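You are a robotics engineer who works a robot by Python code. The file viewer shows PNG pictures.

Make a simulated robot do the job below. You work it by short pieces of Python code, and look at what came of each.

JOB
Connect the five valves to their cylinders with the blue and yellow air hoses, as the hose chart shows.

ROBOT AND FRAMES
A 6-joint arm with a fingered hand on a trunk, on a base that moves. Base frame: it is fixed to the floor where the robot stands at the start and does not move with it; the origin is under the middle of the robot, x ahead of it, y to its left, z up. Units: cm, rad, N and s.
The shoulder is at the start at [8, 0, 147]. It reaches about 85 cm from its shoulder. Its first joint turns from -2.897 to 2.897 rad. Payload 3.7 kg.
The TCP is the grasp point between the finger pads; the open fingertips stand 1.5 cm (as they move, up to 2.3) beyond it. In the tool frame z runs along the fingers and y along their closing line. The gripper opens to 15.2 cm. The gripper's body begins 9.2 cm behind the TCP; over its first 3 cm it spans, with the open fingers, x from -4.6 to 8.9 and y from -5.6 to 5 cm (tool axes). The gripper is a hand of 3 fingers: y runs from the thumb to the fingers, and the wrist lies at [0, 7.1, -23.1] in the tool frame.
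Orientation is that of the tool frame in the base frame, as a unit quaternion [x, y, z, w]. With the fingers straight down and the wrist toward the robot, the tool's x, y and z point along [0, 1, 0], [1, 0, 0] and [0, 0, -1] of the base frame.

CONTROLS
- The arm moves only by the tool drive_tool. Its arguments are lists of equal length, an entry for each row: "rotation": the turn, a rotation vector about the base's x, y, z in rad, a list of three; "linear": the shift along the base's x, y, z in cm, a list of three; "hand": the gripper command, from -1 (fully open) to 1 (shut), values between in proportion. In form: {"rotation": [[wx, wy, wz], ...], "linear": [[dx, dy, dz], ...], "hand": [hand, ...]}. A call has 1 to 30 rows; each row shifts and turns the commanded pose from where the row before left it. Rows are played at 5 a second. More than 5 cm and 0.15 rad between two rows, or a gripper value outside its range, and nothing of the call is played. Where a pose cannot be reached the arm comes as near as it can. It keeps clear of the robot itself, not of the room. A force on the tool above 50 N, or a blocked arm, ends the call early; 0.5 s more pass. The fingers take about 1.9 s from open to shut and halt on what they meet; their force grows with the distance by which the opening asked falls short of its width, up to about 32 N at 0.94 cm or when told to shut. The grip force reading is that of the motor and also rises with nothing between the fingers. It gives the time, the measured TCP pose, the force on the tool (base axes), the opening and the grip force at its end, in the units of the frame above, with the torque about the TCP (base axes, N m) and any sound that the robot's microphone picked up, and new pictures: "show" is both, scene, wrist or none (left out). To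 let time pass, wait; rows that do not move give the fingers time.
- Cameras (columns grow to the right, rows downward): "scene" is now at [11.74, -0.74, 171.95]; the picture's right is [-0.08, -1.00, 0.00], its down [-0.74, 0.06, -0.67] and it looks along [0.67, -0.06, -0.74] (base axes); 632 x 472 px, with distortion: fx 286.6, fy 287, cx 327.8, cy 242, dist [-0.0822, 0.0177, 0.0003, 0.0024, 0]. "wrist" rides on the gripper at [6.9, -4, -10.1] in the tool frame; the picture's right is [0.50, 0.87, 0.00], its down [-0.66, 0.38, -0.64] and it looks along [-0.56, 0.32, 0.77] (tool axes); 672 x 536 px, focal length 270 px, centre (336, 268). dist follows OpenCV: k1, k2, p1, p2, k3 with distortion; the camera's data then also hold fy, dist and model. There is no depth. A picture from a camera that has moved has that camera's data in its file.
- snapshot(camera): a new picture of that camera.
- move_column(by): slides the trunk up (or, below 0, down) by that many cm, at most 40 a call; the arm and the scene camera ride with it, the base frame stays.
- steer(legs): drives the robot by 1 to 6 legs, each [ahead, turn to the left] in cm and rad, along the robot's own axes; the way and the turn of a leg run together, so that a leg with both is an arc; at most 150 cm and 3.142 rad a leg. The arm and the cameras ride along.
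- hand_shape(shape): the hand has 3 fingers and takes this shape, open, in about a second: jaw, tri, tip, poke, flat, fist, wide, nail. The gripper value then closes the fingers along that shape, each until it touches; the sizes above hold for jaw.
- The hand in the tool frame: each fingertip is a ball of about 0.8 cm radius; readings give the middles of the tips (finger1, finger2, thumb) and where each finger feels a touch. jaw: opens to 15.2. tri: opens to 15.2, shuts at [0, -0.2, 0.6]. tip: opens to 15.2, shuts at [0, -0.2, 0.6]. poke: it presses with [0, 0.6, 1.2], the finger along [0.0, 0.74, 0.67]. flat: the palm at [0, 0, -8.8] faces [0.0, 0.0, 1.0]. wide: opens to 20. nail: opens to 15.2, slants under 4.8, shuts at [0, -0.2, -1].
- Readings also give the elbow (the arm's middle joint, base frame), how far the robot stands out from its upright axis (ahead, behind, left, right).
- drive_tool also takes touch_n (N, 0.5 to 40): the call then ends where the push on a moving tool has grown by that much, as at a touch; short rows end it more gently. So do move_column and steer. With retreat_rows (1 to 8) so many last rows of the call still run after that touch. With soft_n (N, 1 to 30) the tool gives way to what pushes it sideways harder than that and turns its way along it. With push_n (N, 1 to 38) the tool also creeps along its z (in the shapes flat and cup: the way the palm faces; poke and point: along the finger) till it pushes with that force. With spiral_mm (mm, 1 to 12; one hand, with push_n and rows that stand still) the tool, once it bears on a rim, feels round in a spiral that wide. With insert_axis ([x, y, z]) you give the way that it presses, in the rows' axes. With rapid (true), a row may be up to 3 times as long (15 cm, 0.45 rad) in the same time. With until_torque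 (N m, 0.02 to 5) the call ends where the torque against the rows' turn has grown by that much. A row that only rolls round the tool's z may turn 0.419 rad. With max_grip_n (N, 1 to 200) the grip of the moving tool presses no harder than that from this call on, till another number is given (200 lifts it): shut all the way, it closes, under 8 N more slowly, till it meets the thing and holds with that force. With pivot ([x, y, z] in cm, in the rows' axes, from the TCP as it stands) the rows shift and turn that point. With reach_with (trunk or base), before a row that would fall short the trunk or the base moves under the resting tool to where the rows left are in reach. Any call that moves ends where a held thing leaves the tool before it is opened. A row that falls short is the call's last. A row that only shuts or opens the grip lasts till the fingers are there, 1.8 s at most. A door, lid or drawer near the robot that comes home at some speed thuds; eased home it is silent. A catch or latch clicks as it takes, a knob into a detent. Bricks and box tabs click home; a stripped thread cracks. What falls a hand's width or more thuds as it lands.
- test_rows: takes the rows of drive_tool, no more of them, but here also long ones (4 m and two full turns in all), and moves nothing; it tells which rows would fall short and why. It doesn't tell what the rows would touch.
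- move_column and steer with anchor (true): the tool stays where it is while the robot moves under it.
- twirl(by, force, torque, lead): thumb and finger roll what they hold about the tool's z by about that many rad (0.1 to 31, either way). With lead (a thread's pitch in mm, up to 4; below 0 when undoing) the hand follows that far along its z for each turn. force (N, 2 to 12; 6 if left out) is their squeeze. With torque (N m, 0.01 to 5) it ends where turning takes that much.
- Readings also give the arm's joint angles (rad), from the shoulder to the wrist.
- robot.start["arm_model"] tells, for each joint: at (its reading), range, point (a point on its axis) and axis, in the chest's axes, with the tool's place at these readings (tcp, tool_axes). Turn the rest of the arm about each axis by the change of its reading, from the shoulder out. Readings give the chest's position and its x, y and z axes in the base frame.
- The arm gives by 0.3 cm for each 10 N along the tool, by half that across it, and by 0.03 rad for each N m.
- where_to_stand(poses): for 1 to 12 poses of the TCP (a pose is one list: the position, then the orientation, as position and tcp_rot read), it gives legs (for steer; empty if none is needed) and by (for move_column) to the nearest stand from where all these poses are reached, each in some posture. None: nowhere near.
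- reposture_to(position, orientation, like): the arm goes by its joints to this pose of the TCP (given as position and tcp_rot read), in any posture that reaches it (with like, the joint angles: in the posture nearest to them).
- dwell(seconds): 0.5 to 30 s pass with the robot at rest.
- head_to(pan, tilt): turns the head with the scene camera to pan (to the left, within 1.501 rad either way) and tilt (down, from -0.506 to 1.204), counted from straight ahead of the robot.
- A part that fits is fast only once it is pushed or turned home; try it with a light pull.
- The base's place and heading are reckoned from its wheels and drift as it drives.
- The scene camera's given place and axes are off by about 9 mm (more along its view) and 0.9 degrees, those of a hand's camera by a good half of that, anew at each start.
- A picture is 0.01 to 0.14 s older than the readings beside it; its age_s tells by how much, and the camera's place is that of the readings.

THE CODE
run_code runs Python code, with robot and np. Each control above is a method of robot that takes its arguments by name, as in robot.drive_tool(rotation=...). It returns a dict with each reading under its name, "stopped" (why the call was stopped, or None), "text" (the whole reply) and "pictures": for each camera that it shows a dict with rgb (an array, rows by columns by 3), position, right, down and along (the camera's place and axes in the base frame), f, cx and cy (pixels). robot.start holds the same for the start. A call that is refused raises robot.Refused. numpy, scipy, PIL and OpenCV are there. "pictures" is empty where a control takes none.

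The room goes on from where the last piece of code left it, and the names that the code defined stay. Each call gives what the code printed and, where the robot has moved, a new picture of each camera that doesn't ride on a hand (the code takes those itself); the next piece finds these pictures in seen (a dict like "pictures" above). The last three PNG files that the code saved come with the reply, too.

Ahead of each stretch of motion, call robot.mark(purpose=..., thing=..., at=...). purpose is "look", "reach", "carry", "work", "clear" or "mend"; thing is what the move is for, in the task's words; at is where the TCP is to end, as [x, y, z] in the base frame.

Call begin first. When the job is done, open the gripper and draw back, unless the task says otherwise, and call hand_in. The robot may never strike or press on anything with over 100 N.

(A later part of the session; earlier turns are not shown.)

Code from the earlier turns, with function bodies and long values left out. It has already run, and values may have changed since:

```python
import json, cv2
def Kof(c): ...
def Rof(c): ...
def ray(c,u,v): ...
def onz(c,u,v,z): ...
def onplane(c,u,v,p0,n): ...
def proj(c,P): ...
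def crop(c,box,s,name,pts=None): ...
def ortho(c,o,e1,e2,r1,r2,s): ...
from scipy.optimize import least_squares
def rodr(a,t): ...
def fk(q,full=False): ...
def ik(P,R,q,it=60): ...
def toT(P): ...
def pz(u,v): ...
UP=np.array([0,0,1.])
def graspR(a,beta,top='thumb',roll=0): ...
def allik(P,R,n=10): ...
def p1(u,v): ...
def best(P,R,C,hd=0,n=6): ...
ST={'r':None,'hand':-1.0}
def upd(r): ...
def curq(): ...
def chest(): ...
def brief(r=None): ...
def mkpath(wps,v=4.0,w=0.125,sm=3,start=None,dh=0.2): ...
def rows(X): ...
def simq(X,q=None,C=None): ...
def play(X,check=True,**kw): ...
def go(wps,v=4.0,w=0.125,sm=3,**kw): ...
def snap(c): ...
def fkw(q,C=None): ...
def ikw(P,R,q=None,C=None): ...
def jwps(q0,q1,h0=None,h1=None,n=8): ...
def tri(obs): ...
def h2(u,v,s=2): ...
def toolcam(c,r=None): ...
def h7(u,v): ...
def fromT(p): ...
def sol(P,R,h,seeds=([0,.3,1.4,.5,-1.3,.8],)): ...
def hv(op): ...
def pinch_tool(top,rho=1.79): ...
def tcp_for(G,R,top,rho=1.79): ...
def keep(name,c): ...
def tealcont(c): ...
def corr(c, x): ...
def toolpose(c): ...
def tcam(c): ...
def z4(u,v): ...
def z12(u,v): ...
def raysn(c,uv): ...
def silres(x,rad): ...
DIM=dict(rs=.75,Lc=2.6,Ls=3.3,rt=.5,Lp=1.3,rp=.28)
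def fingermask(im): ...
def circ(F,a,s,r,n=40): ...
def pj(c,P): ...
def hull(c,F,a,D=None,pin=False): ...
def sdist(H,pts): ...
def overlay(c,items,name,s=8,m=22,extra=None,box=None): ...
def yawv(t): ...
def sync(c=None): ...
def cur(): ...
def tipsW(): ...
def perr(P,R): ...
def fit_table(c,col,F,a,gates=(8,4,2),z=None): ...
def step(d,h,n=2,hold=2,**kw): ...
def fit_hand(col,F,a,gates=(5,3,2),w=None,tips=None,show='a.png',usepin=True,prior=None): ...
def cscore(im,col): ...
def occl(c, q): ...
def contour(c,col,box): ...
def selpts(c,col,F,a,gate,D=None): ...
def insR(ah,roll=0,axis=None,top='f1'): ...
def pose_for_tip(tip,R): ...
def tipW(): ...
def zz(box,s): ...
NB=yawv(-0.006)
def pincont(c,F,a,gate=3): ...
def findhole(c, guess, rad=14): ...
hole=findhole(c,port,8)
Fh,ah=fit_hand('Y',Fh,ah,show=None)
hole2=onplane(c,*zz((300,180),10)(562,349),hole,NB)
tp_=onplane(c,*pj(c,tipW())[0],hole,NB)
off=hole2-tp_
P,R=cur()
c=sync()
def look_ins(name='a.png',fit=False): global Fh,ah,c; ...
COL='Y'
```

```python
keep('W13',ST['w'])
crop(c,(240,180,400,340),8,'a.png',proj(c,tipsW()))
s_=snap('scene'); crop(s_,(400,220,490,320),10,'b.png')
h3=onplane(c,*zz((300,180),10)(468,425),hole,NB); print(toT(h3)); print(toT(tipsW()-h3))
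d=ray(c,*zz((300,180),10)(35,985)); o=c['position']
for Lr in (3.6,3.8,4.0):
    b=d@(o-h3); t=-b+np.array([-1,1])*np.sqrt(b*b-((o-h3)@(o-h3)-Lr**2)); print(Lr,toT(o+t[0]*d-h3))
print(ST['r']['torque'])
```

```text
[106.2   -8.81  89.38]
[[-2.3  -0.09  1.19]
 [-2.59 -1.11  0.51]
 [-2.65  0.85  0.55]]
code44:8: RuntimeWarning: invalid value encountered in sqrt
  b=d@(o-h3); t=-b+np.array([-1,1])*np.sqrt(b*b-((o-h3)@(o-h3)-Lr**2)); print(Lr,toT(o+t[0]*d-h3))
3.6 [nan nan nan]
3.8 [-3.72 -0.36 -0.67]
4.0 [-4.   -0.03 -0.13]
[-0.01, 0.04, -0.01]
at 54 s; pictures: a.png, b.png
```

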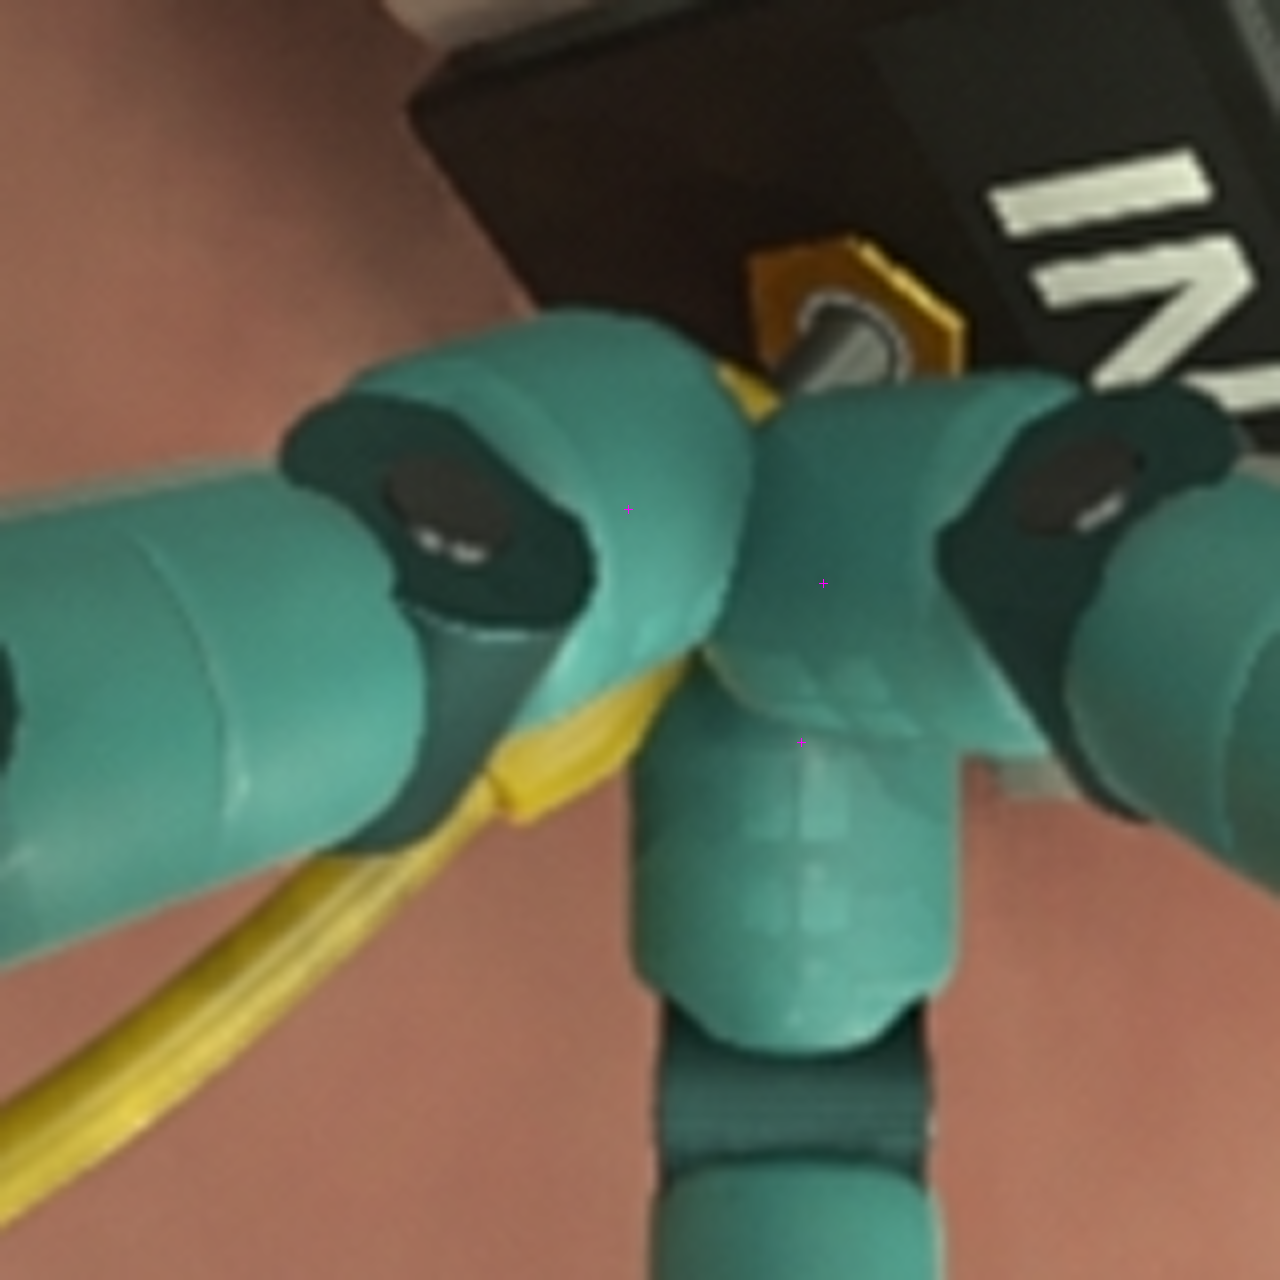

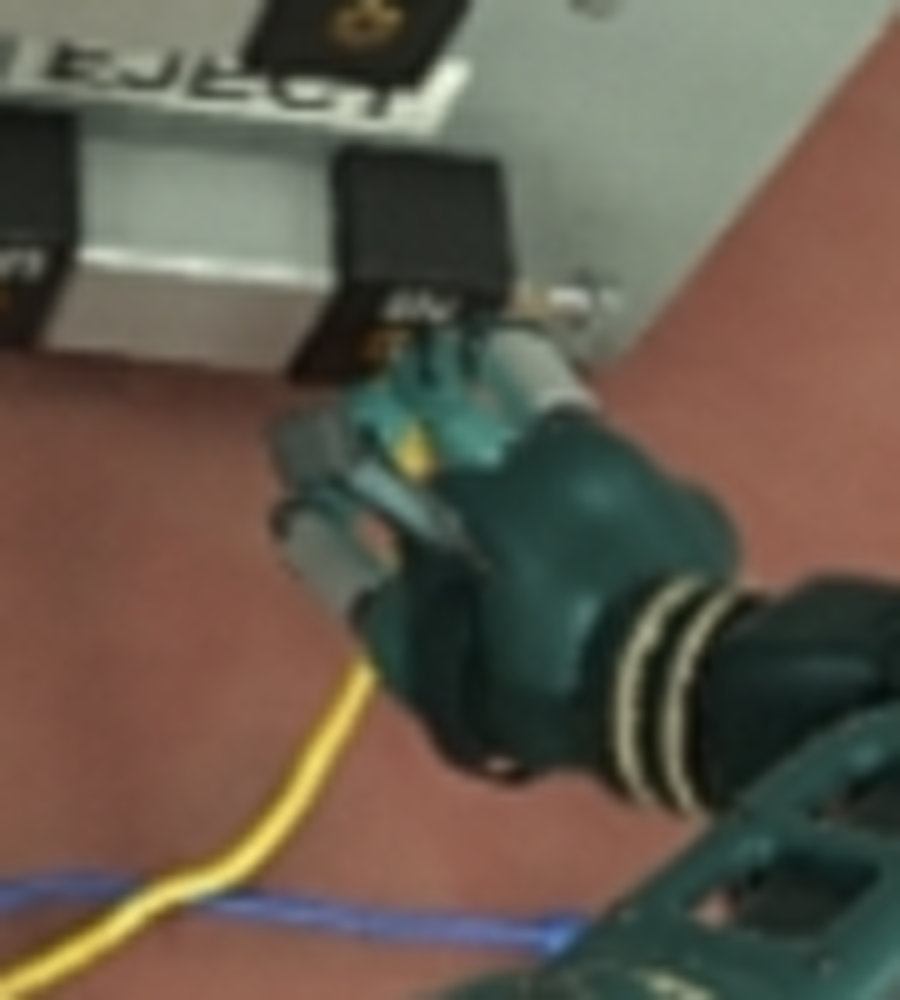

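```python
robot.mark(purpose="mend",thing="yellow plug at EJECT IN",at=(cur()[0]-1.0*UP).tolist())
r=upd(robot.drive_tool(rotation=[[0,0,0]]*3,linear=[[0,0,0],(-.4*UP-.05*NB).tolist(),(-.4*UP-.05*NB).tolist()],hand=[hv(3.0)]*3)); ST['hand']=hv(3.0); brief()
c=sync(); crop(c,(240,180,400,340),8,'a.png',proj(c,tipsW())); print(toT(tipsW()-h3))
```

```text
t 56.5 stop None P [98.96, -32.22, 89.83] F [-1.0, 0.2, 0.4] w 3.07 ff 0.0 q [0.859, 0.693, 0.0, 0.536, 0.819, -1.497, -0.333] chest z 141.05
   fingertips [[1.99, 1.24, 0.59], [-2.05, 1.21, 0.56], [-0.03, -2.29, 0.62]]
   touch [[2.43, 1.39, 1.25], None, None]
   joints allow a turn about the tool's z of [0.175, -2.793]
[[-0.85  0.    1.94]
 [-2.7  -1.97 -1.06]
 [-2.82  2.07 -0.96]]
at 57 s; pictures: scene, a.png
```

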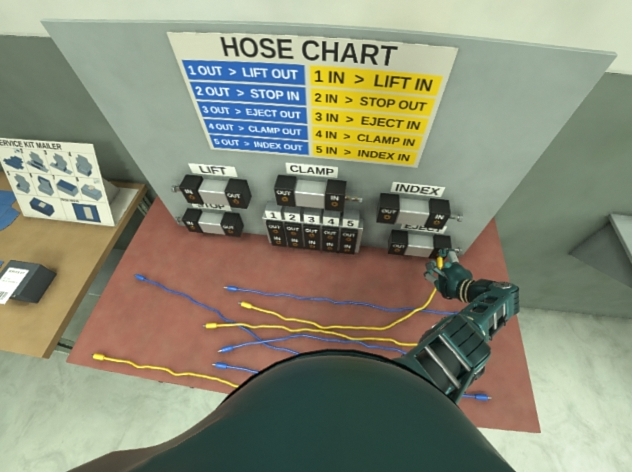

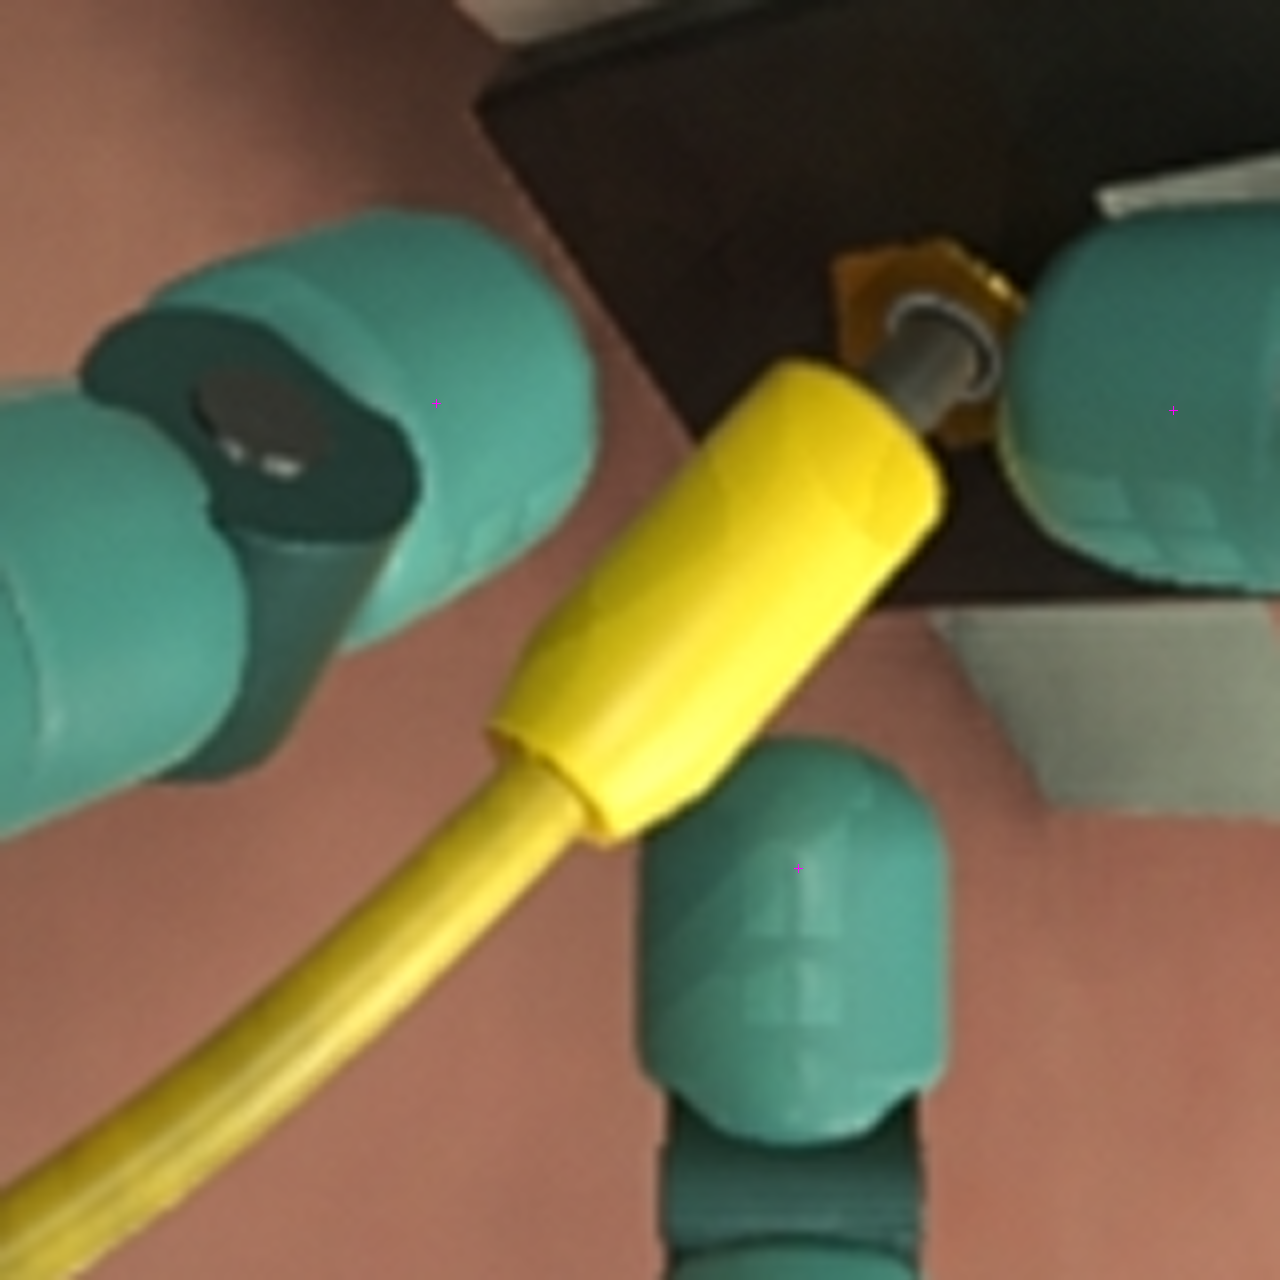

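```python
keep('W14',ST['w'])
def fit_port(c,col,h,dep=.4,gates=(6,3,2),a0=None,show='a.png',hs=.03):
    u=np.cross(UP,NB); a0=NB if a0 is None else a0
    def un(v):
        a=NB+v[0]*u+v[1]*UP; a/=np.linalg.norm(a); return h+v[3]*u+v[4]*UP-a*(DIM['Lp']-v[2]),a
    v=np.array([a0@u,a0@UP,dep,0,0])
    for g in gates:
        q=selpts(c,col,*un(v),g)
        s=least_squares(lambda v:np.r_[sdist(hull(c,*un(v))[1],q)*.5,v[3:]/hs,v[:2]/.15],v,loss='soft_l1',f_scale=.7); v=s.x
    F,a=un(v); print('depth',v[2].round(2),'yaw,pitch',np.degrees(v[:2]).round(1),'off',v[3:],'n',len(q))
    if show: overlay(c,[(F,a,q)],show,9,20,extra=[circ(h,NB,0,.45)])
    return F,a,v[2]
h4=onplane(c,*zz((240,180),8)(945,343),hole,NB); print(toT(h4))
F,a,dep=fit_port(c,'Y',h4,.4,a0=NB+.1*UP); print(toT(F-h4)); print(toT(tipsW()-h4))
```

```text
[106.2   -8.72  89.22]
depth 0.29 yaw,pitch [-3.3  2.7] off [0.01 0.01] n 156
[-1.01  0.07 -0.04]
[[-0.85 -0.09  2.1 ]
 [-2.7  -2.07 -0.9 ]
 [-2.82  1.97 -0.8 ]]
at 57 s; pictures: a.png
```

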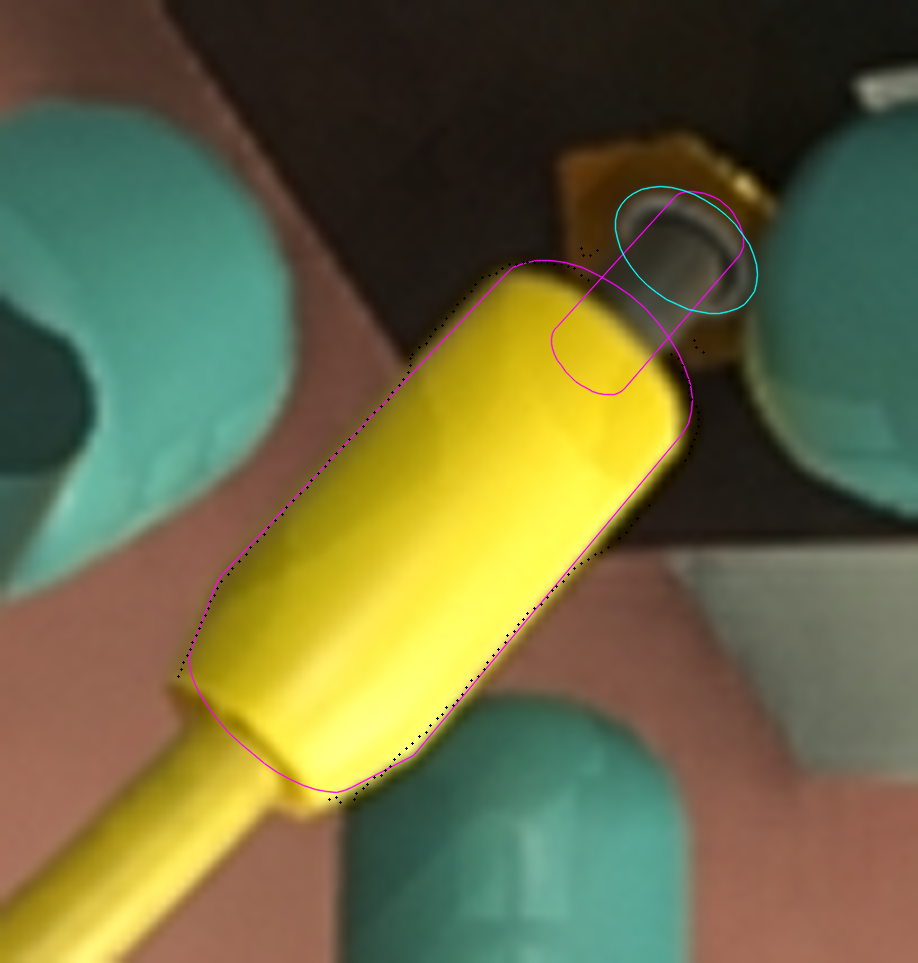

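```python
_sel0=selpts
def selpts(c,col,F,a,gate,D=None):
    q=_sel0(c,col,F,a,gate+1,D)
    if len(q)==0: return q
    _,H=hull(c,F,a,D); n=H.equations[np.argmax(q@H.equations[:,:2].T+H.equations[:,2],axis=1),:2]
    ts=np.arange(-3,2.01,.25); Pp=(q[:,None]+ts[None,:,None]*n[:,None]).astype(np.float32)
    v=cv2.remap(cv2.GaussianBlur(c['rgb'].astype(np.float32),(0,0),.5),Pp[...,0],Pp[...,1],cv2.INTER_LINEAR)
    f=(v[...,0]+v[...,1])/2-v[...,2]*.7 if col=='Y' else v[...,2]-v[...,0]*.8
    g=f[:,:-2]-f[:,2:]; k=g.argmax(1); ok=(k>0)&(k<g.shape[1]-1)&(g.max(1)>2.5)
    q=Pp[np.arange(len(q)),k+1][ok]
    return q[np.abs(sdist(H,q))<gate]
F,a,dep=fit_port(c,'Y',h4,.2,a0=NB+.1*UP,show='b.png')
hole=h4
robot.mark(purpose="mend",thing="yellow plug at EJECT IN",at=(cur()[0]+fromT([-.7,.2,.15])).tolist())
d=fromT([-.7,.2,.15])
r=upd(robot.drive_tool(rotation=[[0,0,0]]*7,linear=[(d/2).tolist()]*2+[[0,0,0]]*5,hand=[hv(3.0),hv(2.6)]+[1]*5,max_grip_n=18)); ST['hand']=1.; brief()
c=sync(); crop(c,(240,180,400,340),8,'a.png',proj(c,tipsW())); print(toT(tipsW()-h4))
```

```text
depth 0.32 yaw,pitch [0.3 7.7] off [ 0.   -0.01] n 167
t 58.8 stop None P [98.31, -31.86, 89.95] F [-0.8, 1.3, 1.0] w 2.29 ff 12.9 q [0.869, 0.641, 0.0, 0.644, 0.813, -1.545, -0.298] chest z 141.05
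   mean force [-0.46, 0.6, 1.11]
   fingertips [[0.65, 0.29, 0.02], [-1.1, 0.56, 0.36], [-0.01, -1.66, 0.46]]
   touch [[0.31, 0.21, 0.9], [-0.93, 0.07, 0.51], [-0.29, -1.1, 0.48]]
   joints allow a turn about the tool's z of [0.349, -2.793]
[[-2.98  0.17  1.2 ]
 [-3.39 -0.92 -0.18]
 [-3.5   1.55 -0.3 ]]
at 59 s; pictures: scene, b.png, a.png
```

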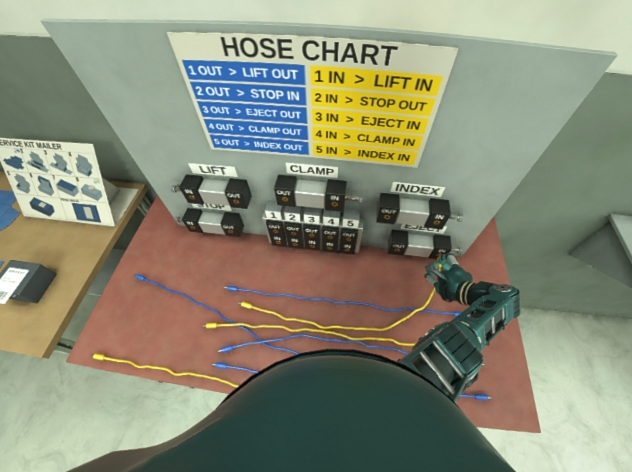

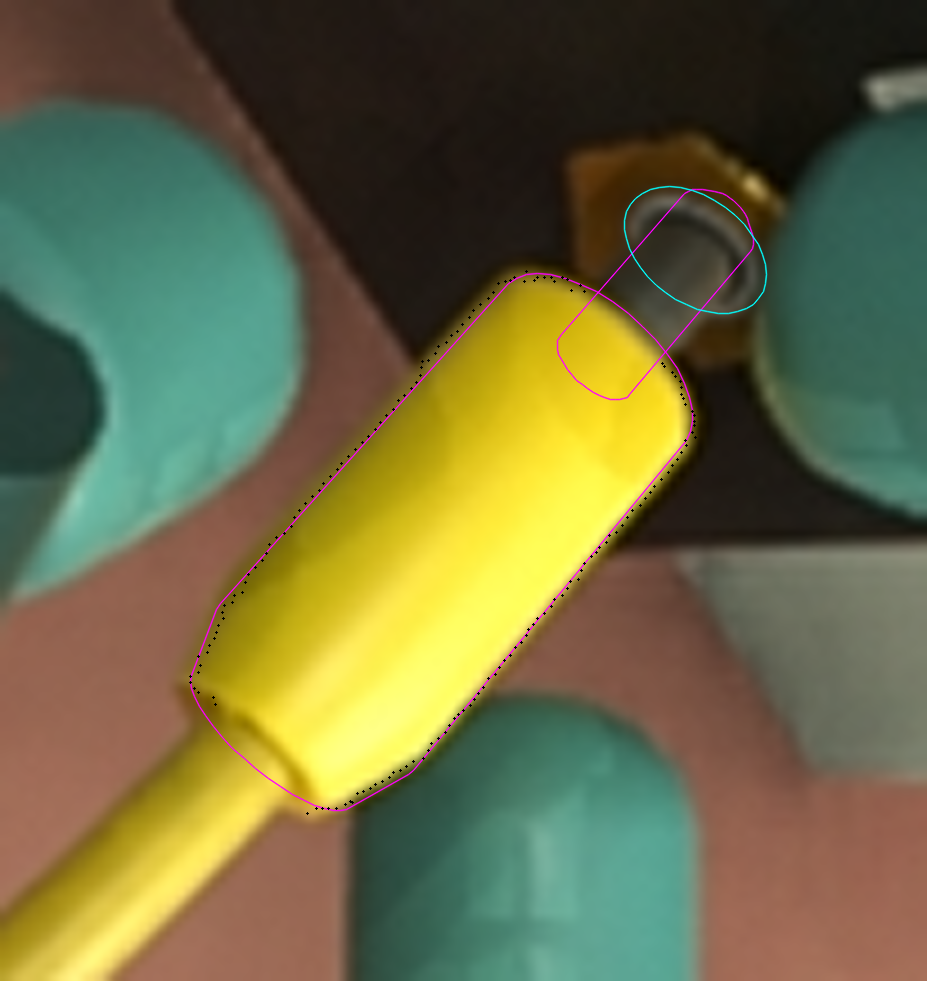

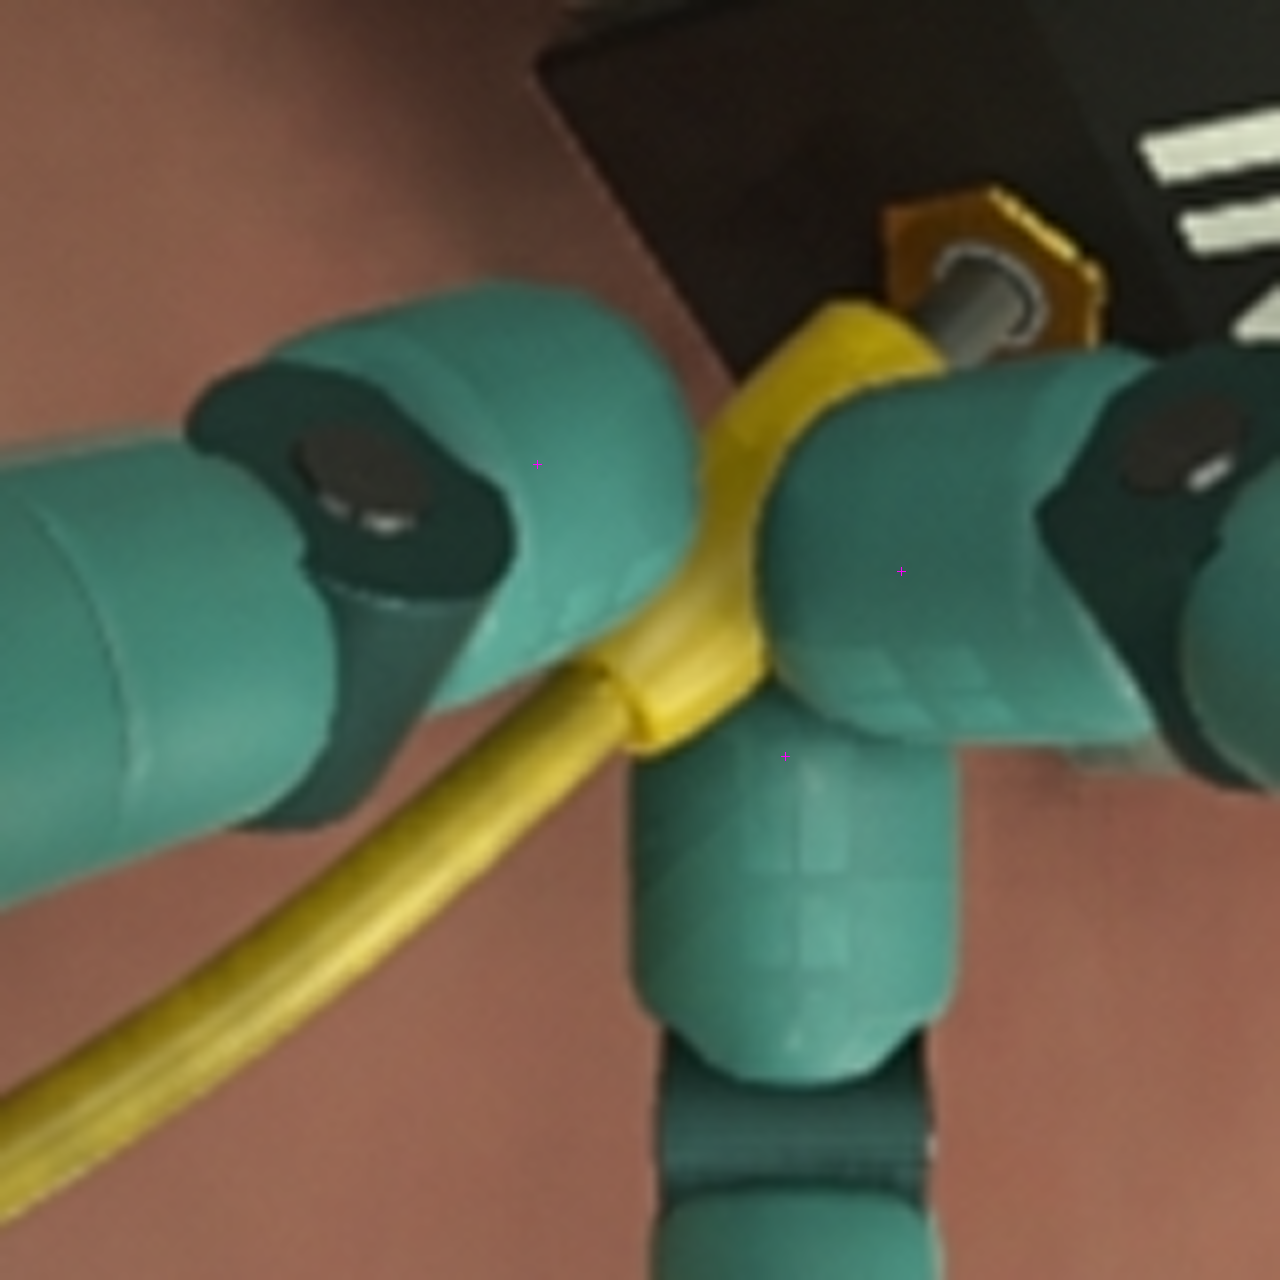

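```python
robot.mark(purpose="work",thing="push the yellow plug home in EJECT IN",at=(cur()[0]+1.2*NB).tolist())
def look2(name='a.png'):
    global c
    c=sync(); crop(c,(280,190,400,310),8,name); print('tips',toT(tipsW()-hole).tolist().__repr__()[:0],toT(tipsW()-hole).round(2).tolist(),'F',toT(np.array(ST['r'].get('mean force',ST['r']['force']))))
d=fromT([.0,-.22,.22])
r=upd(robot.drive_tool(rotation=[[0,0,0]]*5,linear=[(d+.1*NB).tolist()]+[(.3*NB).tolist()]*2+[[0,0,0]]*2,hand=[1]*5)); brief(); look2()
```

```text
t 60.3 stop None P [98.56, -32.15, 90.0] F [-7.7, 2.3, 2.4] w 2.15 ff 18.1 q [0.864, 0.679, 0.0, 0.576, 0.812, -1.52, -0.312] chest z 141.03
   mean force [-8.29, 2.79, 2.11]
   fingertips [[0.24, 0.18, -0.11], [-1.1, 0.56, 0.36], [0.03, -1.36, 0.34]]
   touch [[-0.02, 0.04, 0.7], [-0.89, 0.06, 0.83], [-0.41, -0.99, 0.41]]
   joints allow a turn about the tool's z of [0.175, -2.793]
tips  [[-3.07, -0.12, 0.97], [-3.16, -1.09, -0.14], [-3.27, 1.13, -0.03]] F [-8.71  0.83  2.11]
at 60 s; pictures: scene, a.png
```

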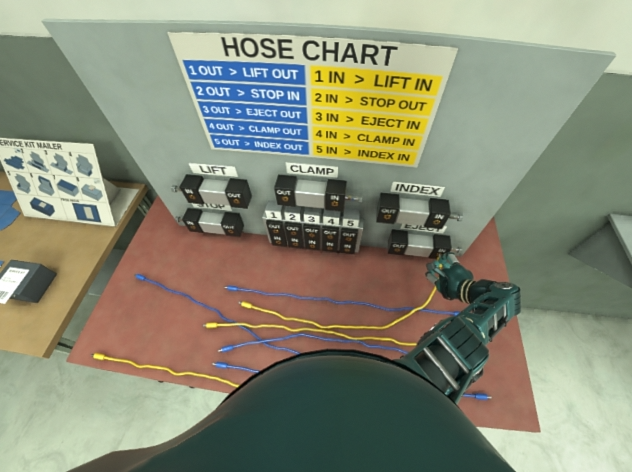

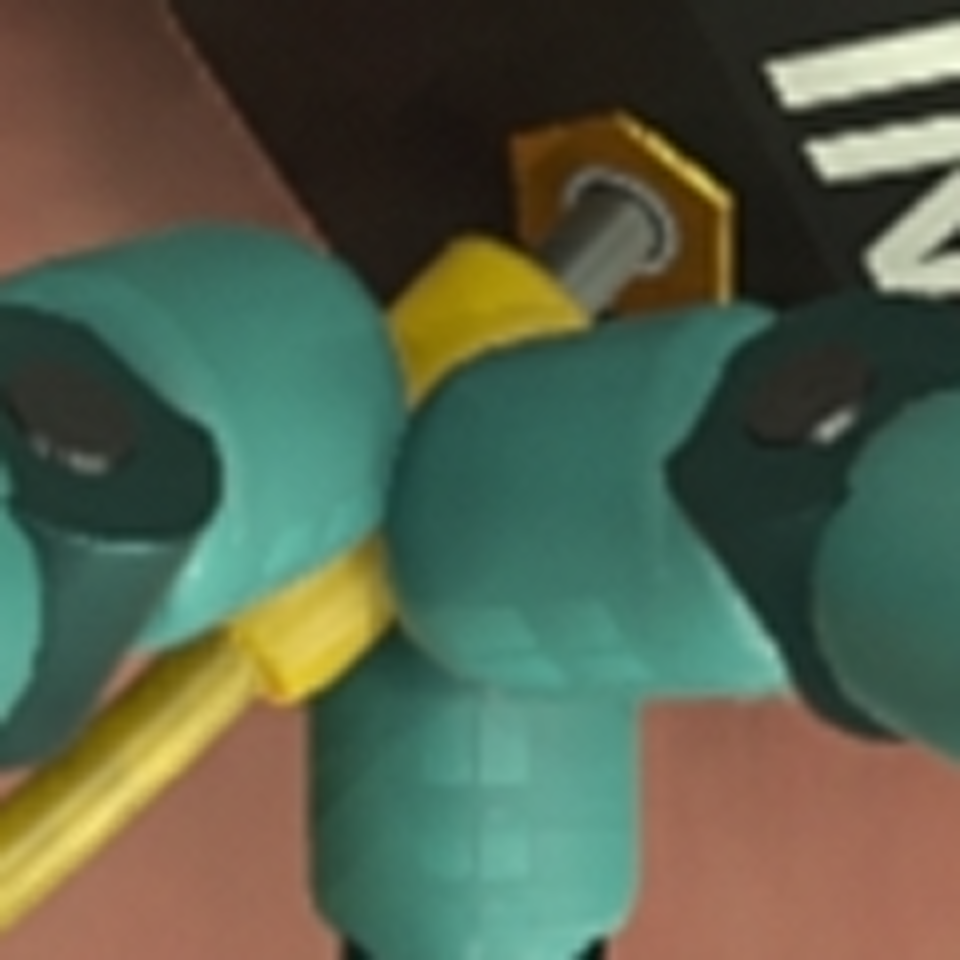

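```python
P,R=cur(); print(toT(P+.5*R[:,2]-hole))
R2=graspR(NB,np.radians(70),'f1'); ctr=hole+fromT([-2.95,0,-.2]); P2=ctr-.5*R2[:,2]
robot.mark(purpose="mend",thing="yellow plug at EJECT IN",at=P2.tolist())
X=mkpath([(P-.3*NB,R,hv(2.8)),(P2,R2,hv(2.8))],v=.6,w=.1,sm=1,dh=.5)
r=play(X); brief(); look2('b.png'); print(perr(P2,R2))
h5=onplane(c,*pj(c,hole)[0],hole,NB)
F,a,dep=fit_port(c,'Y',hole,.3,a0=NB+.1*UP,show='a.png',hs=.1)
```

```text
[-2.72 -0.05  0.39]
t 61.6 stop None P [98.79, -31.91, 89.43] F [0.6, -0.2, 0.3] w 2.7 ff 0.1 q [0.901, 0.623, 0.0, 0.478, 1.009, -1.36, -0.606] chest z 141.22
   fingertips [[0.45, 0.28, -0.09], [-1.37, 0.83, 0.28], [0.09, -1.72, 0.36]]
   touch [None, [-1.19, 0.04, 0.47], [-0.49, -1.15, 0.49]]
   joints allow a turn about the tool's z of [0.0, -2.443]
tips  [[-2.82, 0.04, 0.73], [-2.92, -1.35, -0.61], [-2.83, 1.59, -0.66]] F [ 0.63 -0.06  0.3 ]
(array([0.51, 0.05, 0.23]), array([-0.21, -0.47,  0.08]))
depth 0.1 yaw,pitch [-4.9 11.2] off [-0.   -0.07] n 37
at 62 s; pictures: scene, b.png, a.png
```

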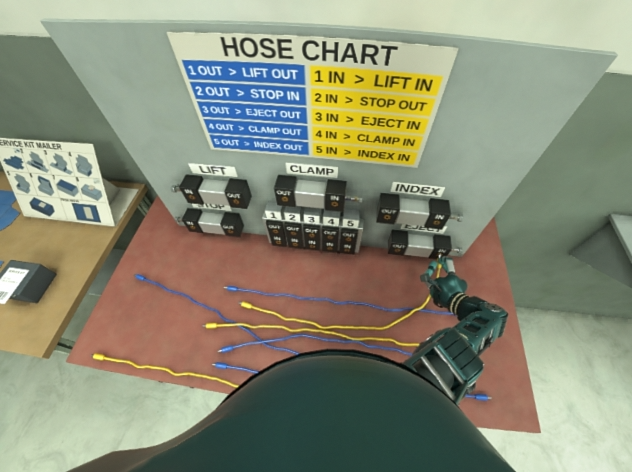

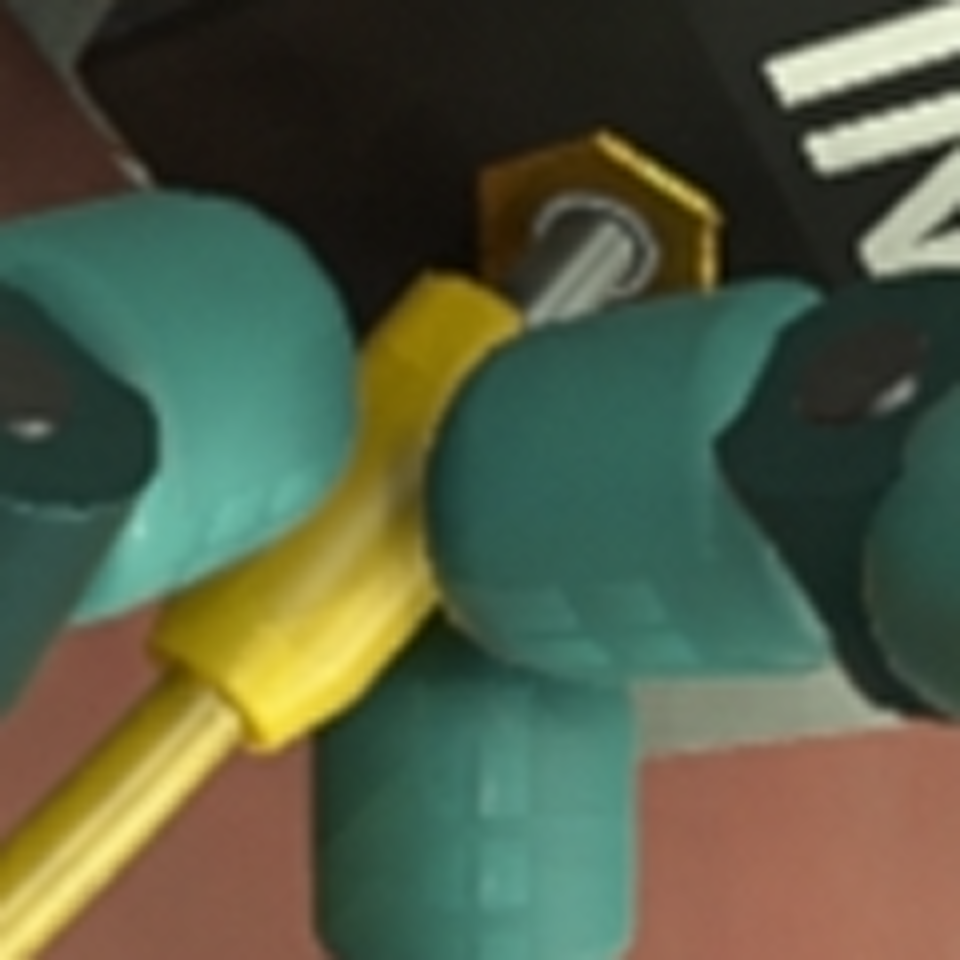

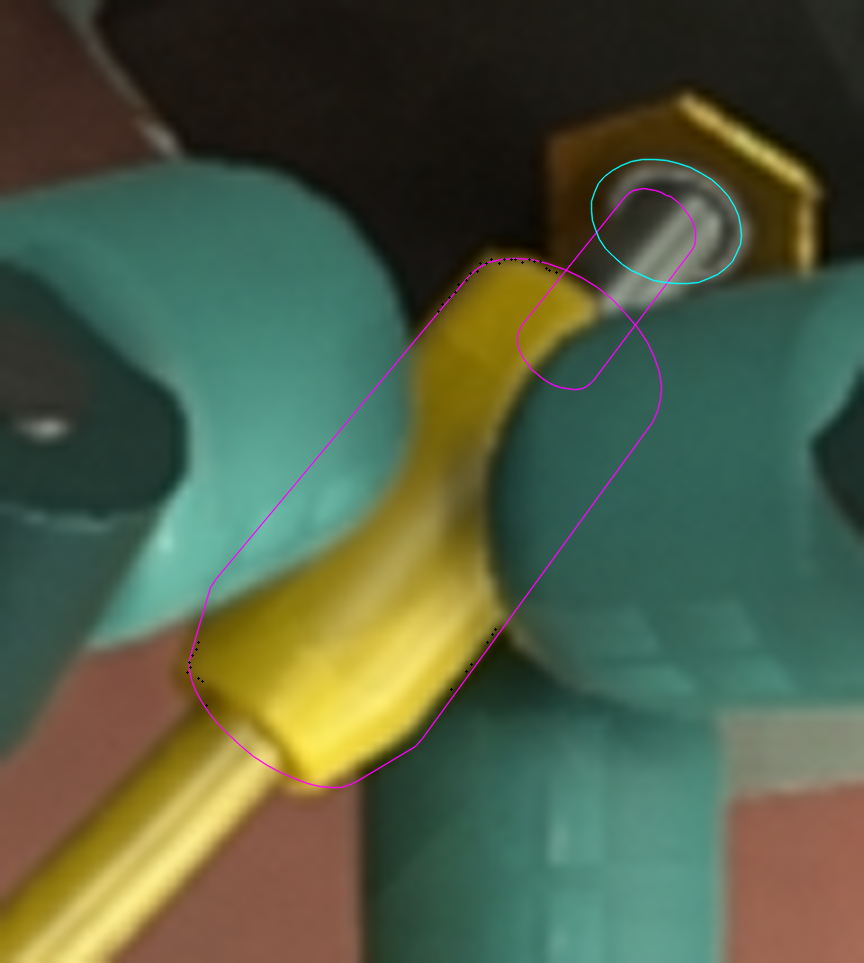

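```python
rr=robot.snapshot(camera='wrist'); print(rr['text'],rr['taken'])
c=sync(rr['pictures']['wrist']); crop(c,(260,180,420,320),8,'a.png'); print(toT(cur()[0]-P2))
```

```text
taken 
[0.51 0.05 0.23]
at 62 s; pictures: a.png
```

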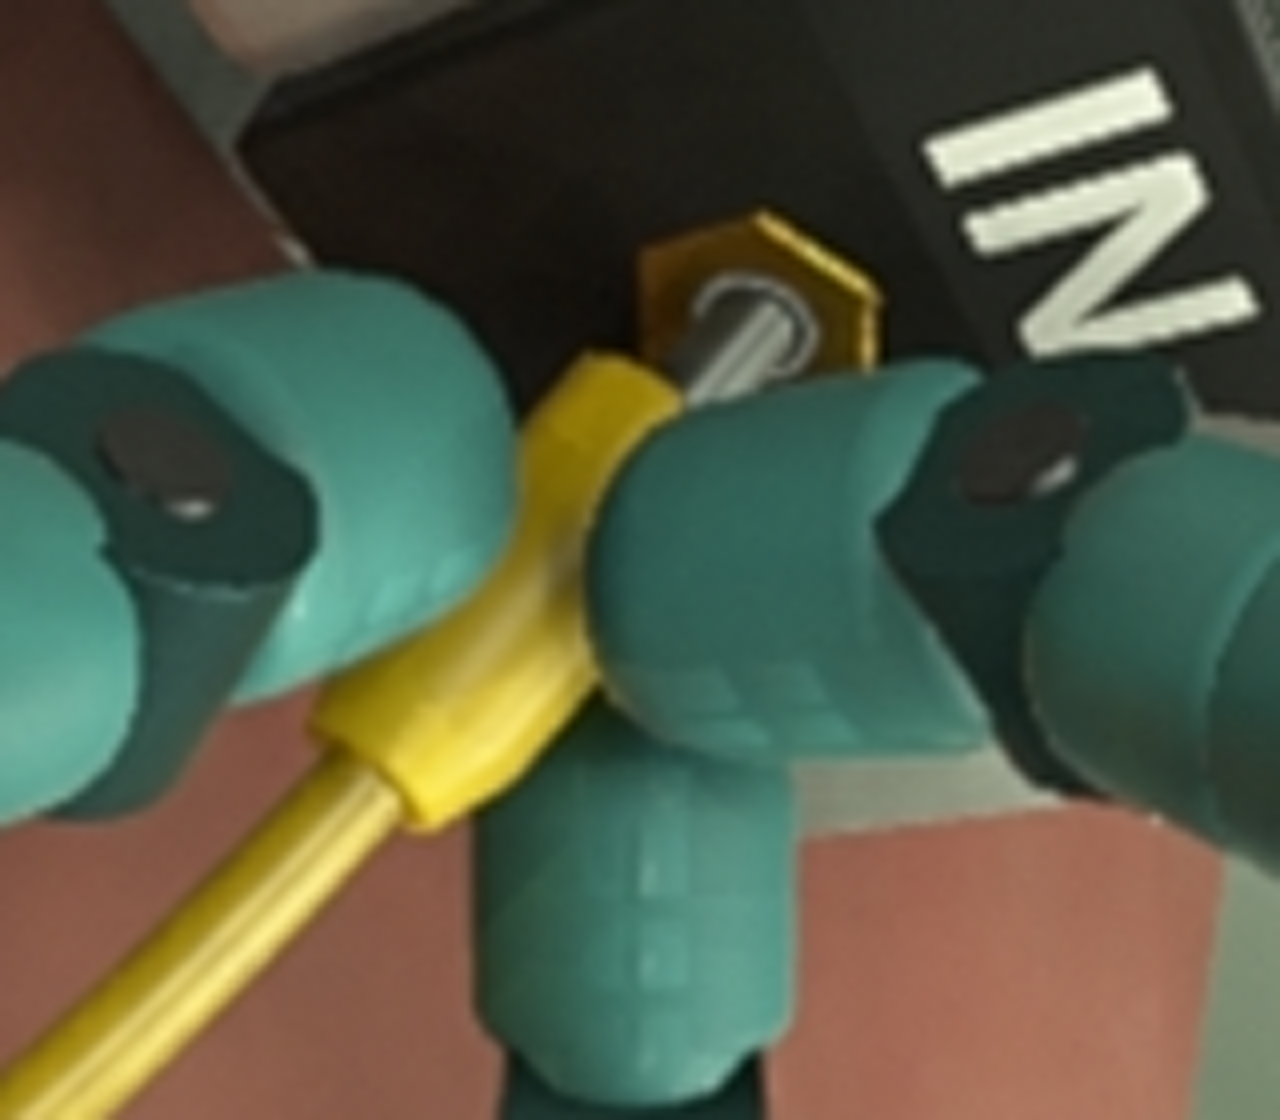

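```python
d=fromT([-.45,-.02,-.25])
r=upd(robot.drive_tool(rotation=[[0,0,0]]*3,linear=[[0,0,0],(d/2).tolist(),(d/2).tolist()],hand=[hv(4.0)]*3)); ST['hand']=hv(4.); brief(); look2('b.png')
hole=onplane(c,*pj(c,hole)[0],hole,NB)
F,a,dep=fit_port(c,'Y',hole,.3,a0=NB+.1*UP,show='a.png',hs=.1); P,R=cur(); print(toT(P+.5*R[:,2]-hole))
```

```text
t 62.7 stop None P [98.43, -31.88, 89.23] F [-0.2, 0.6, 0.3] w 4.12 ff 0.0 q [0.906, 0.613, 0.0, 0.49, 1.005, -1.365, -0.606] chest z 141.22
   fingertips [[2.4, 1.34, 0.54], [-2.35, 1.39, 0.55], [0.02, -2.78, 0.63]]
   joints allow a turn about the tool's z of [0.0, -2.443]
tips  [[-1.88, 0.08, 2.23], [-3.25, -2.34, -1.62], [-3.17, 2.46, -1.68]] F [-0.33  0.54  0.3 ]
depth -0.03 yaw,pitch [-0. -0.] off [-0.  0.] n 0
[-2.84  0.04 -0.34]
at 63 s; pictures: scene, b.png, a.png
```

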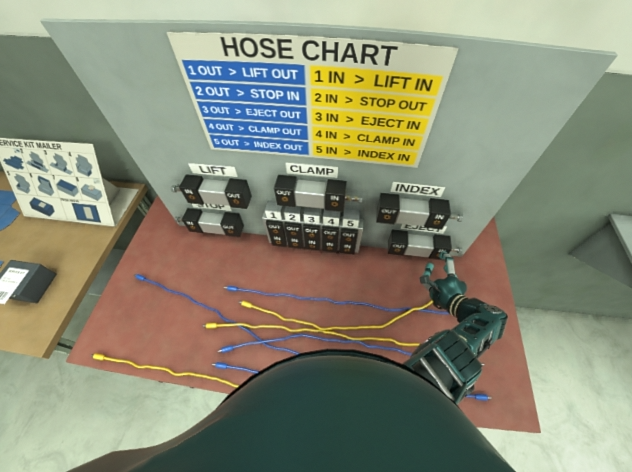

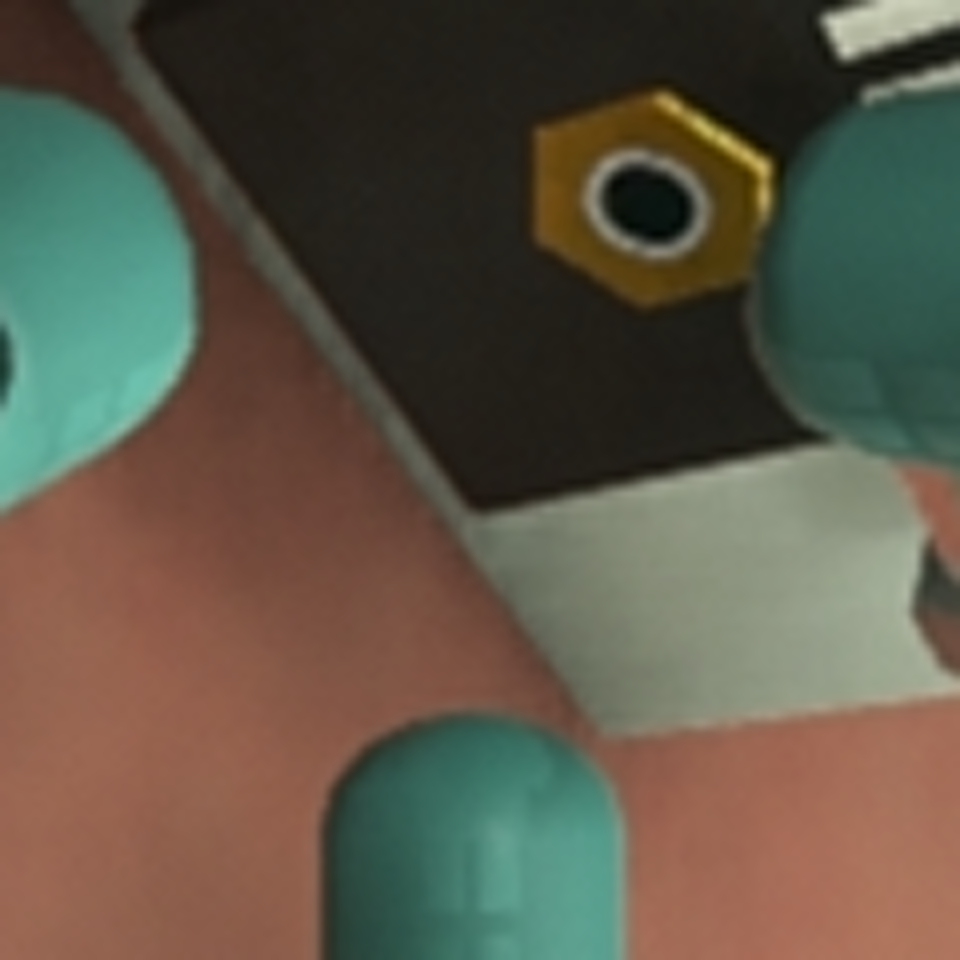

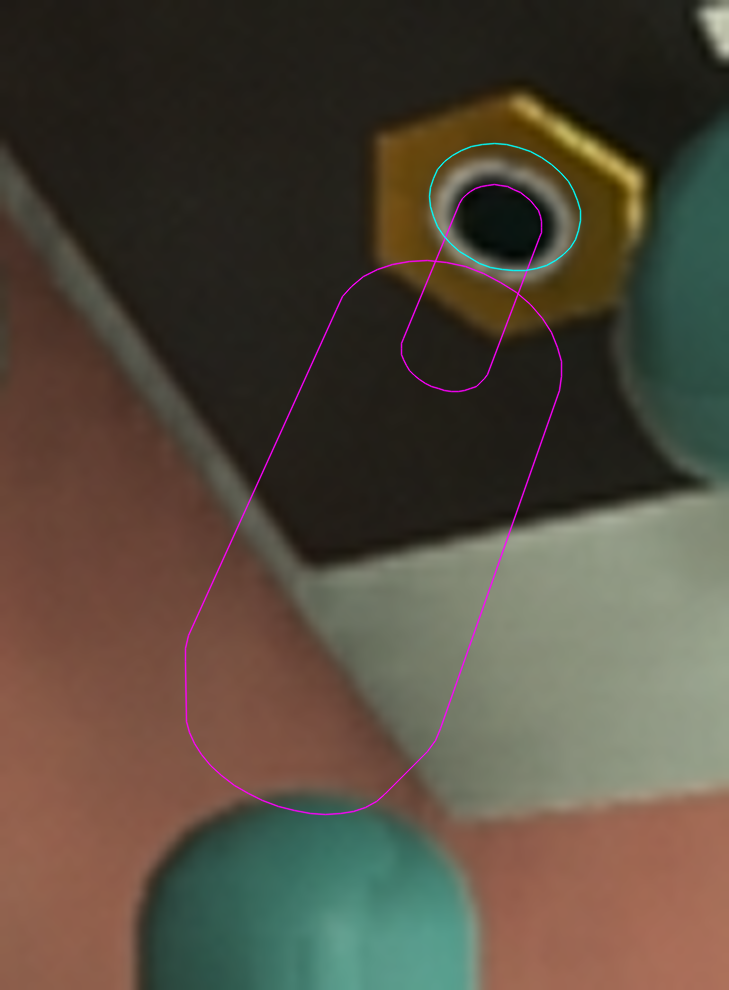

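```python
keep('W15',ST['w']); ST['w']['tips']=ST['r']['fingertips']
crop(c,(0,0,672,536),2,'a.png'); s_=snap('scene'); crop(s_,(200,220,560,400),4,'b.png'); print(ST['r']['text'])
```

```text
time: 62.7
position: [98.43, -31.88, 89.23]
tcp_rot: [0.809, 0.117, 0.535, 0.213]
force: [-0.2, 0.6, 0.3]
torque: [0.0, -0.01, -0.01]
grip_width: 4.12
finger_force: 0.0
shape: jaw
fingertips: [[2.4, 1.34, 0.54], [-2.35, 1.39, 0.55], [0.02, -2.78, 0.63]]
joint angles: [0.906, 0.613, 0.0, 0.49, 1.005, -1.365, -0.606]
elbow: [67.9, -13.37, 115.3]
joints allow a turn about the tool's z of: [0.0, -2.443]
trunk travel left (down, up): [-77.1, 6.9]
robot x, y, heading: [50.59, 8.88, -0.228]
stands out: [58.4, 26.8, 30.4, 40.0]
chest position: [50.44, 8.86, 141.22]
chest axes: [[0.9738, -0.2275, 0.0], [0.2275, 0.9738, 0.0002], [-0.0001, -0.0002, 1.0]]
head pan, tilt: [0.122, 0.998]
at 63 s; pictures: a.png, b.png
```

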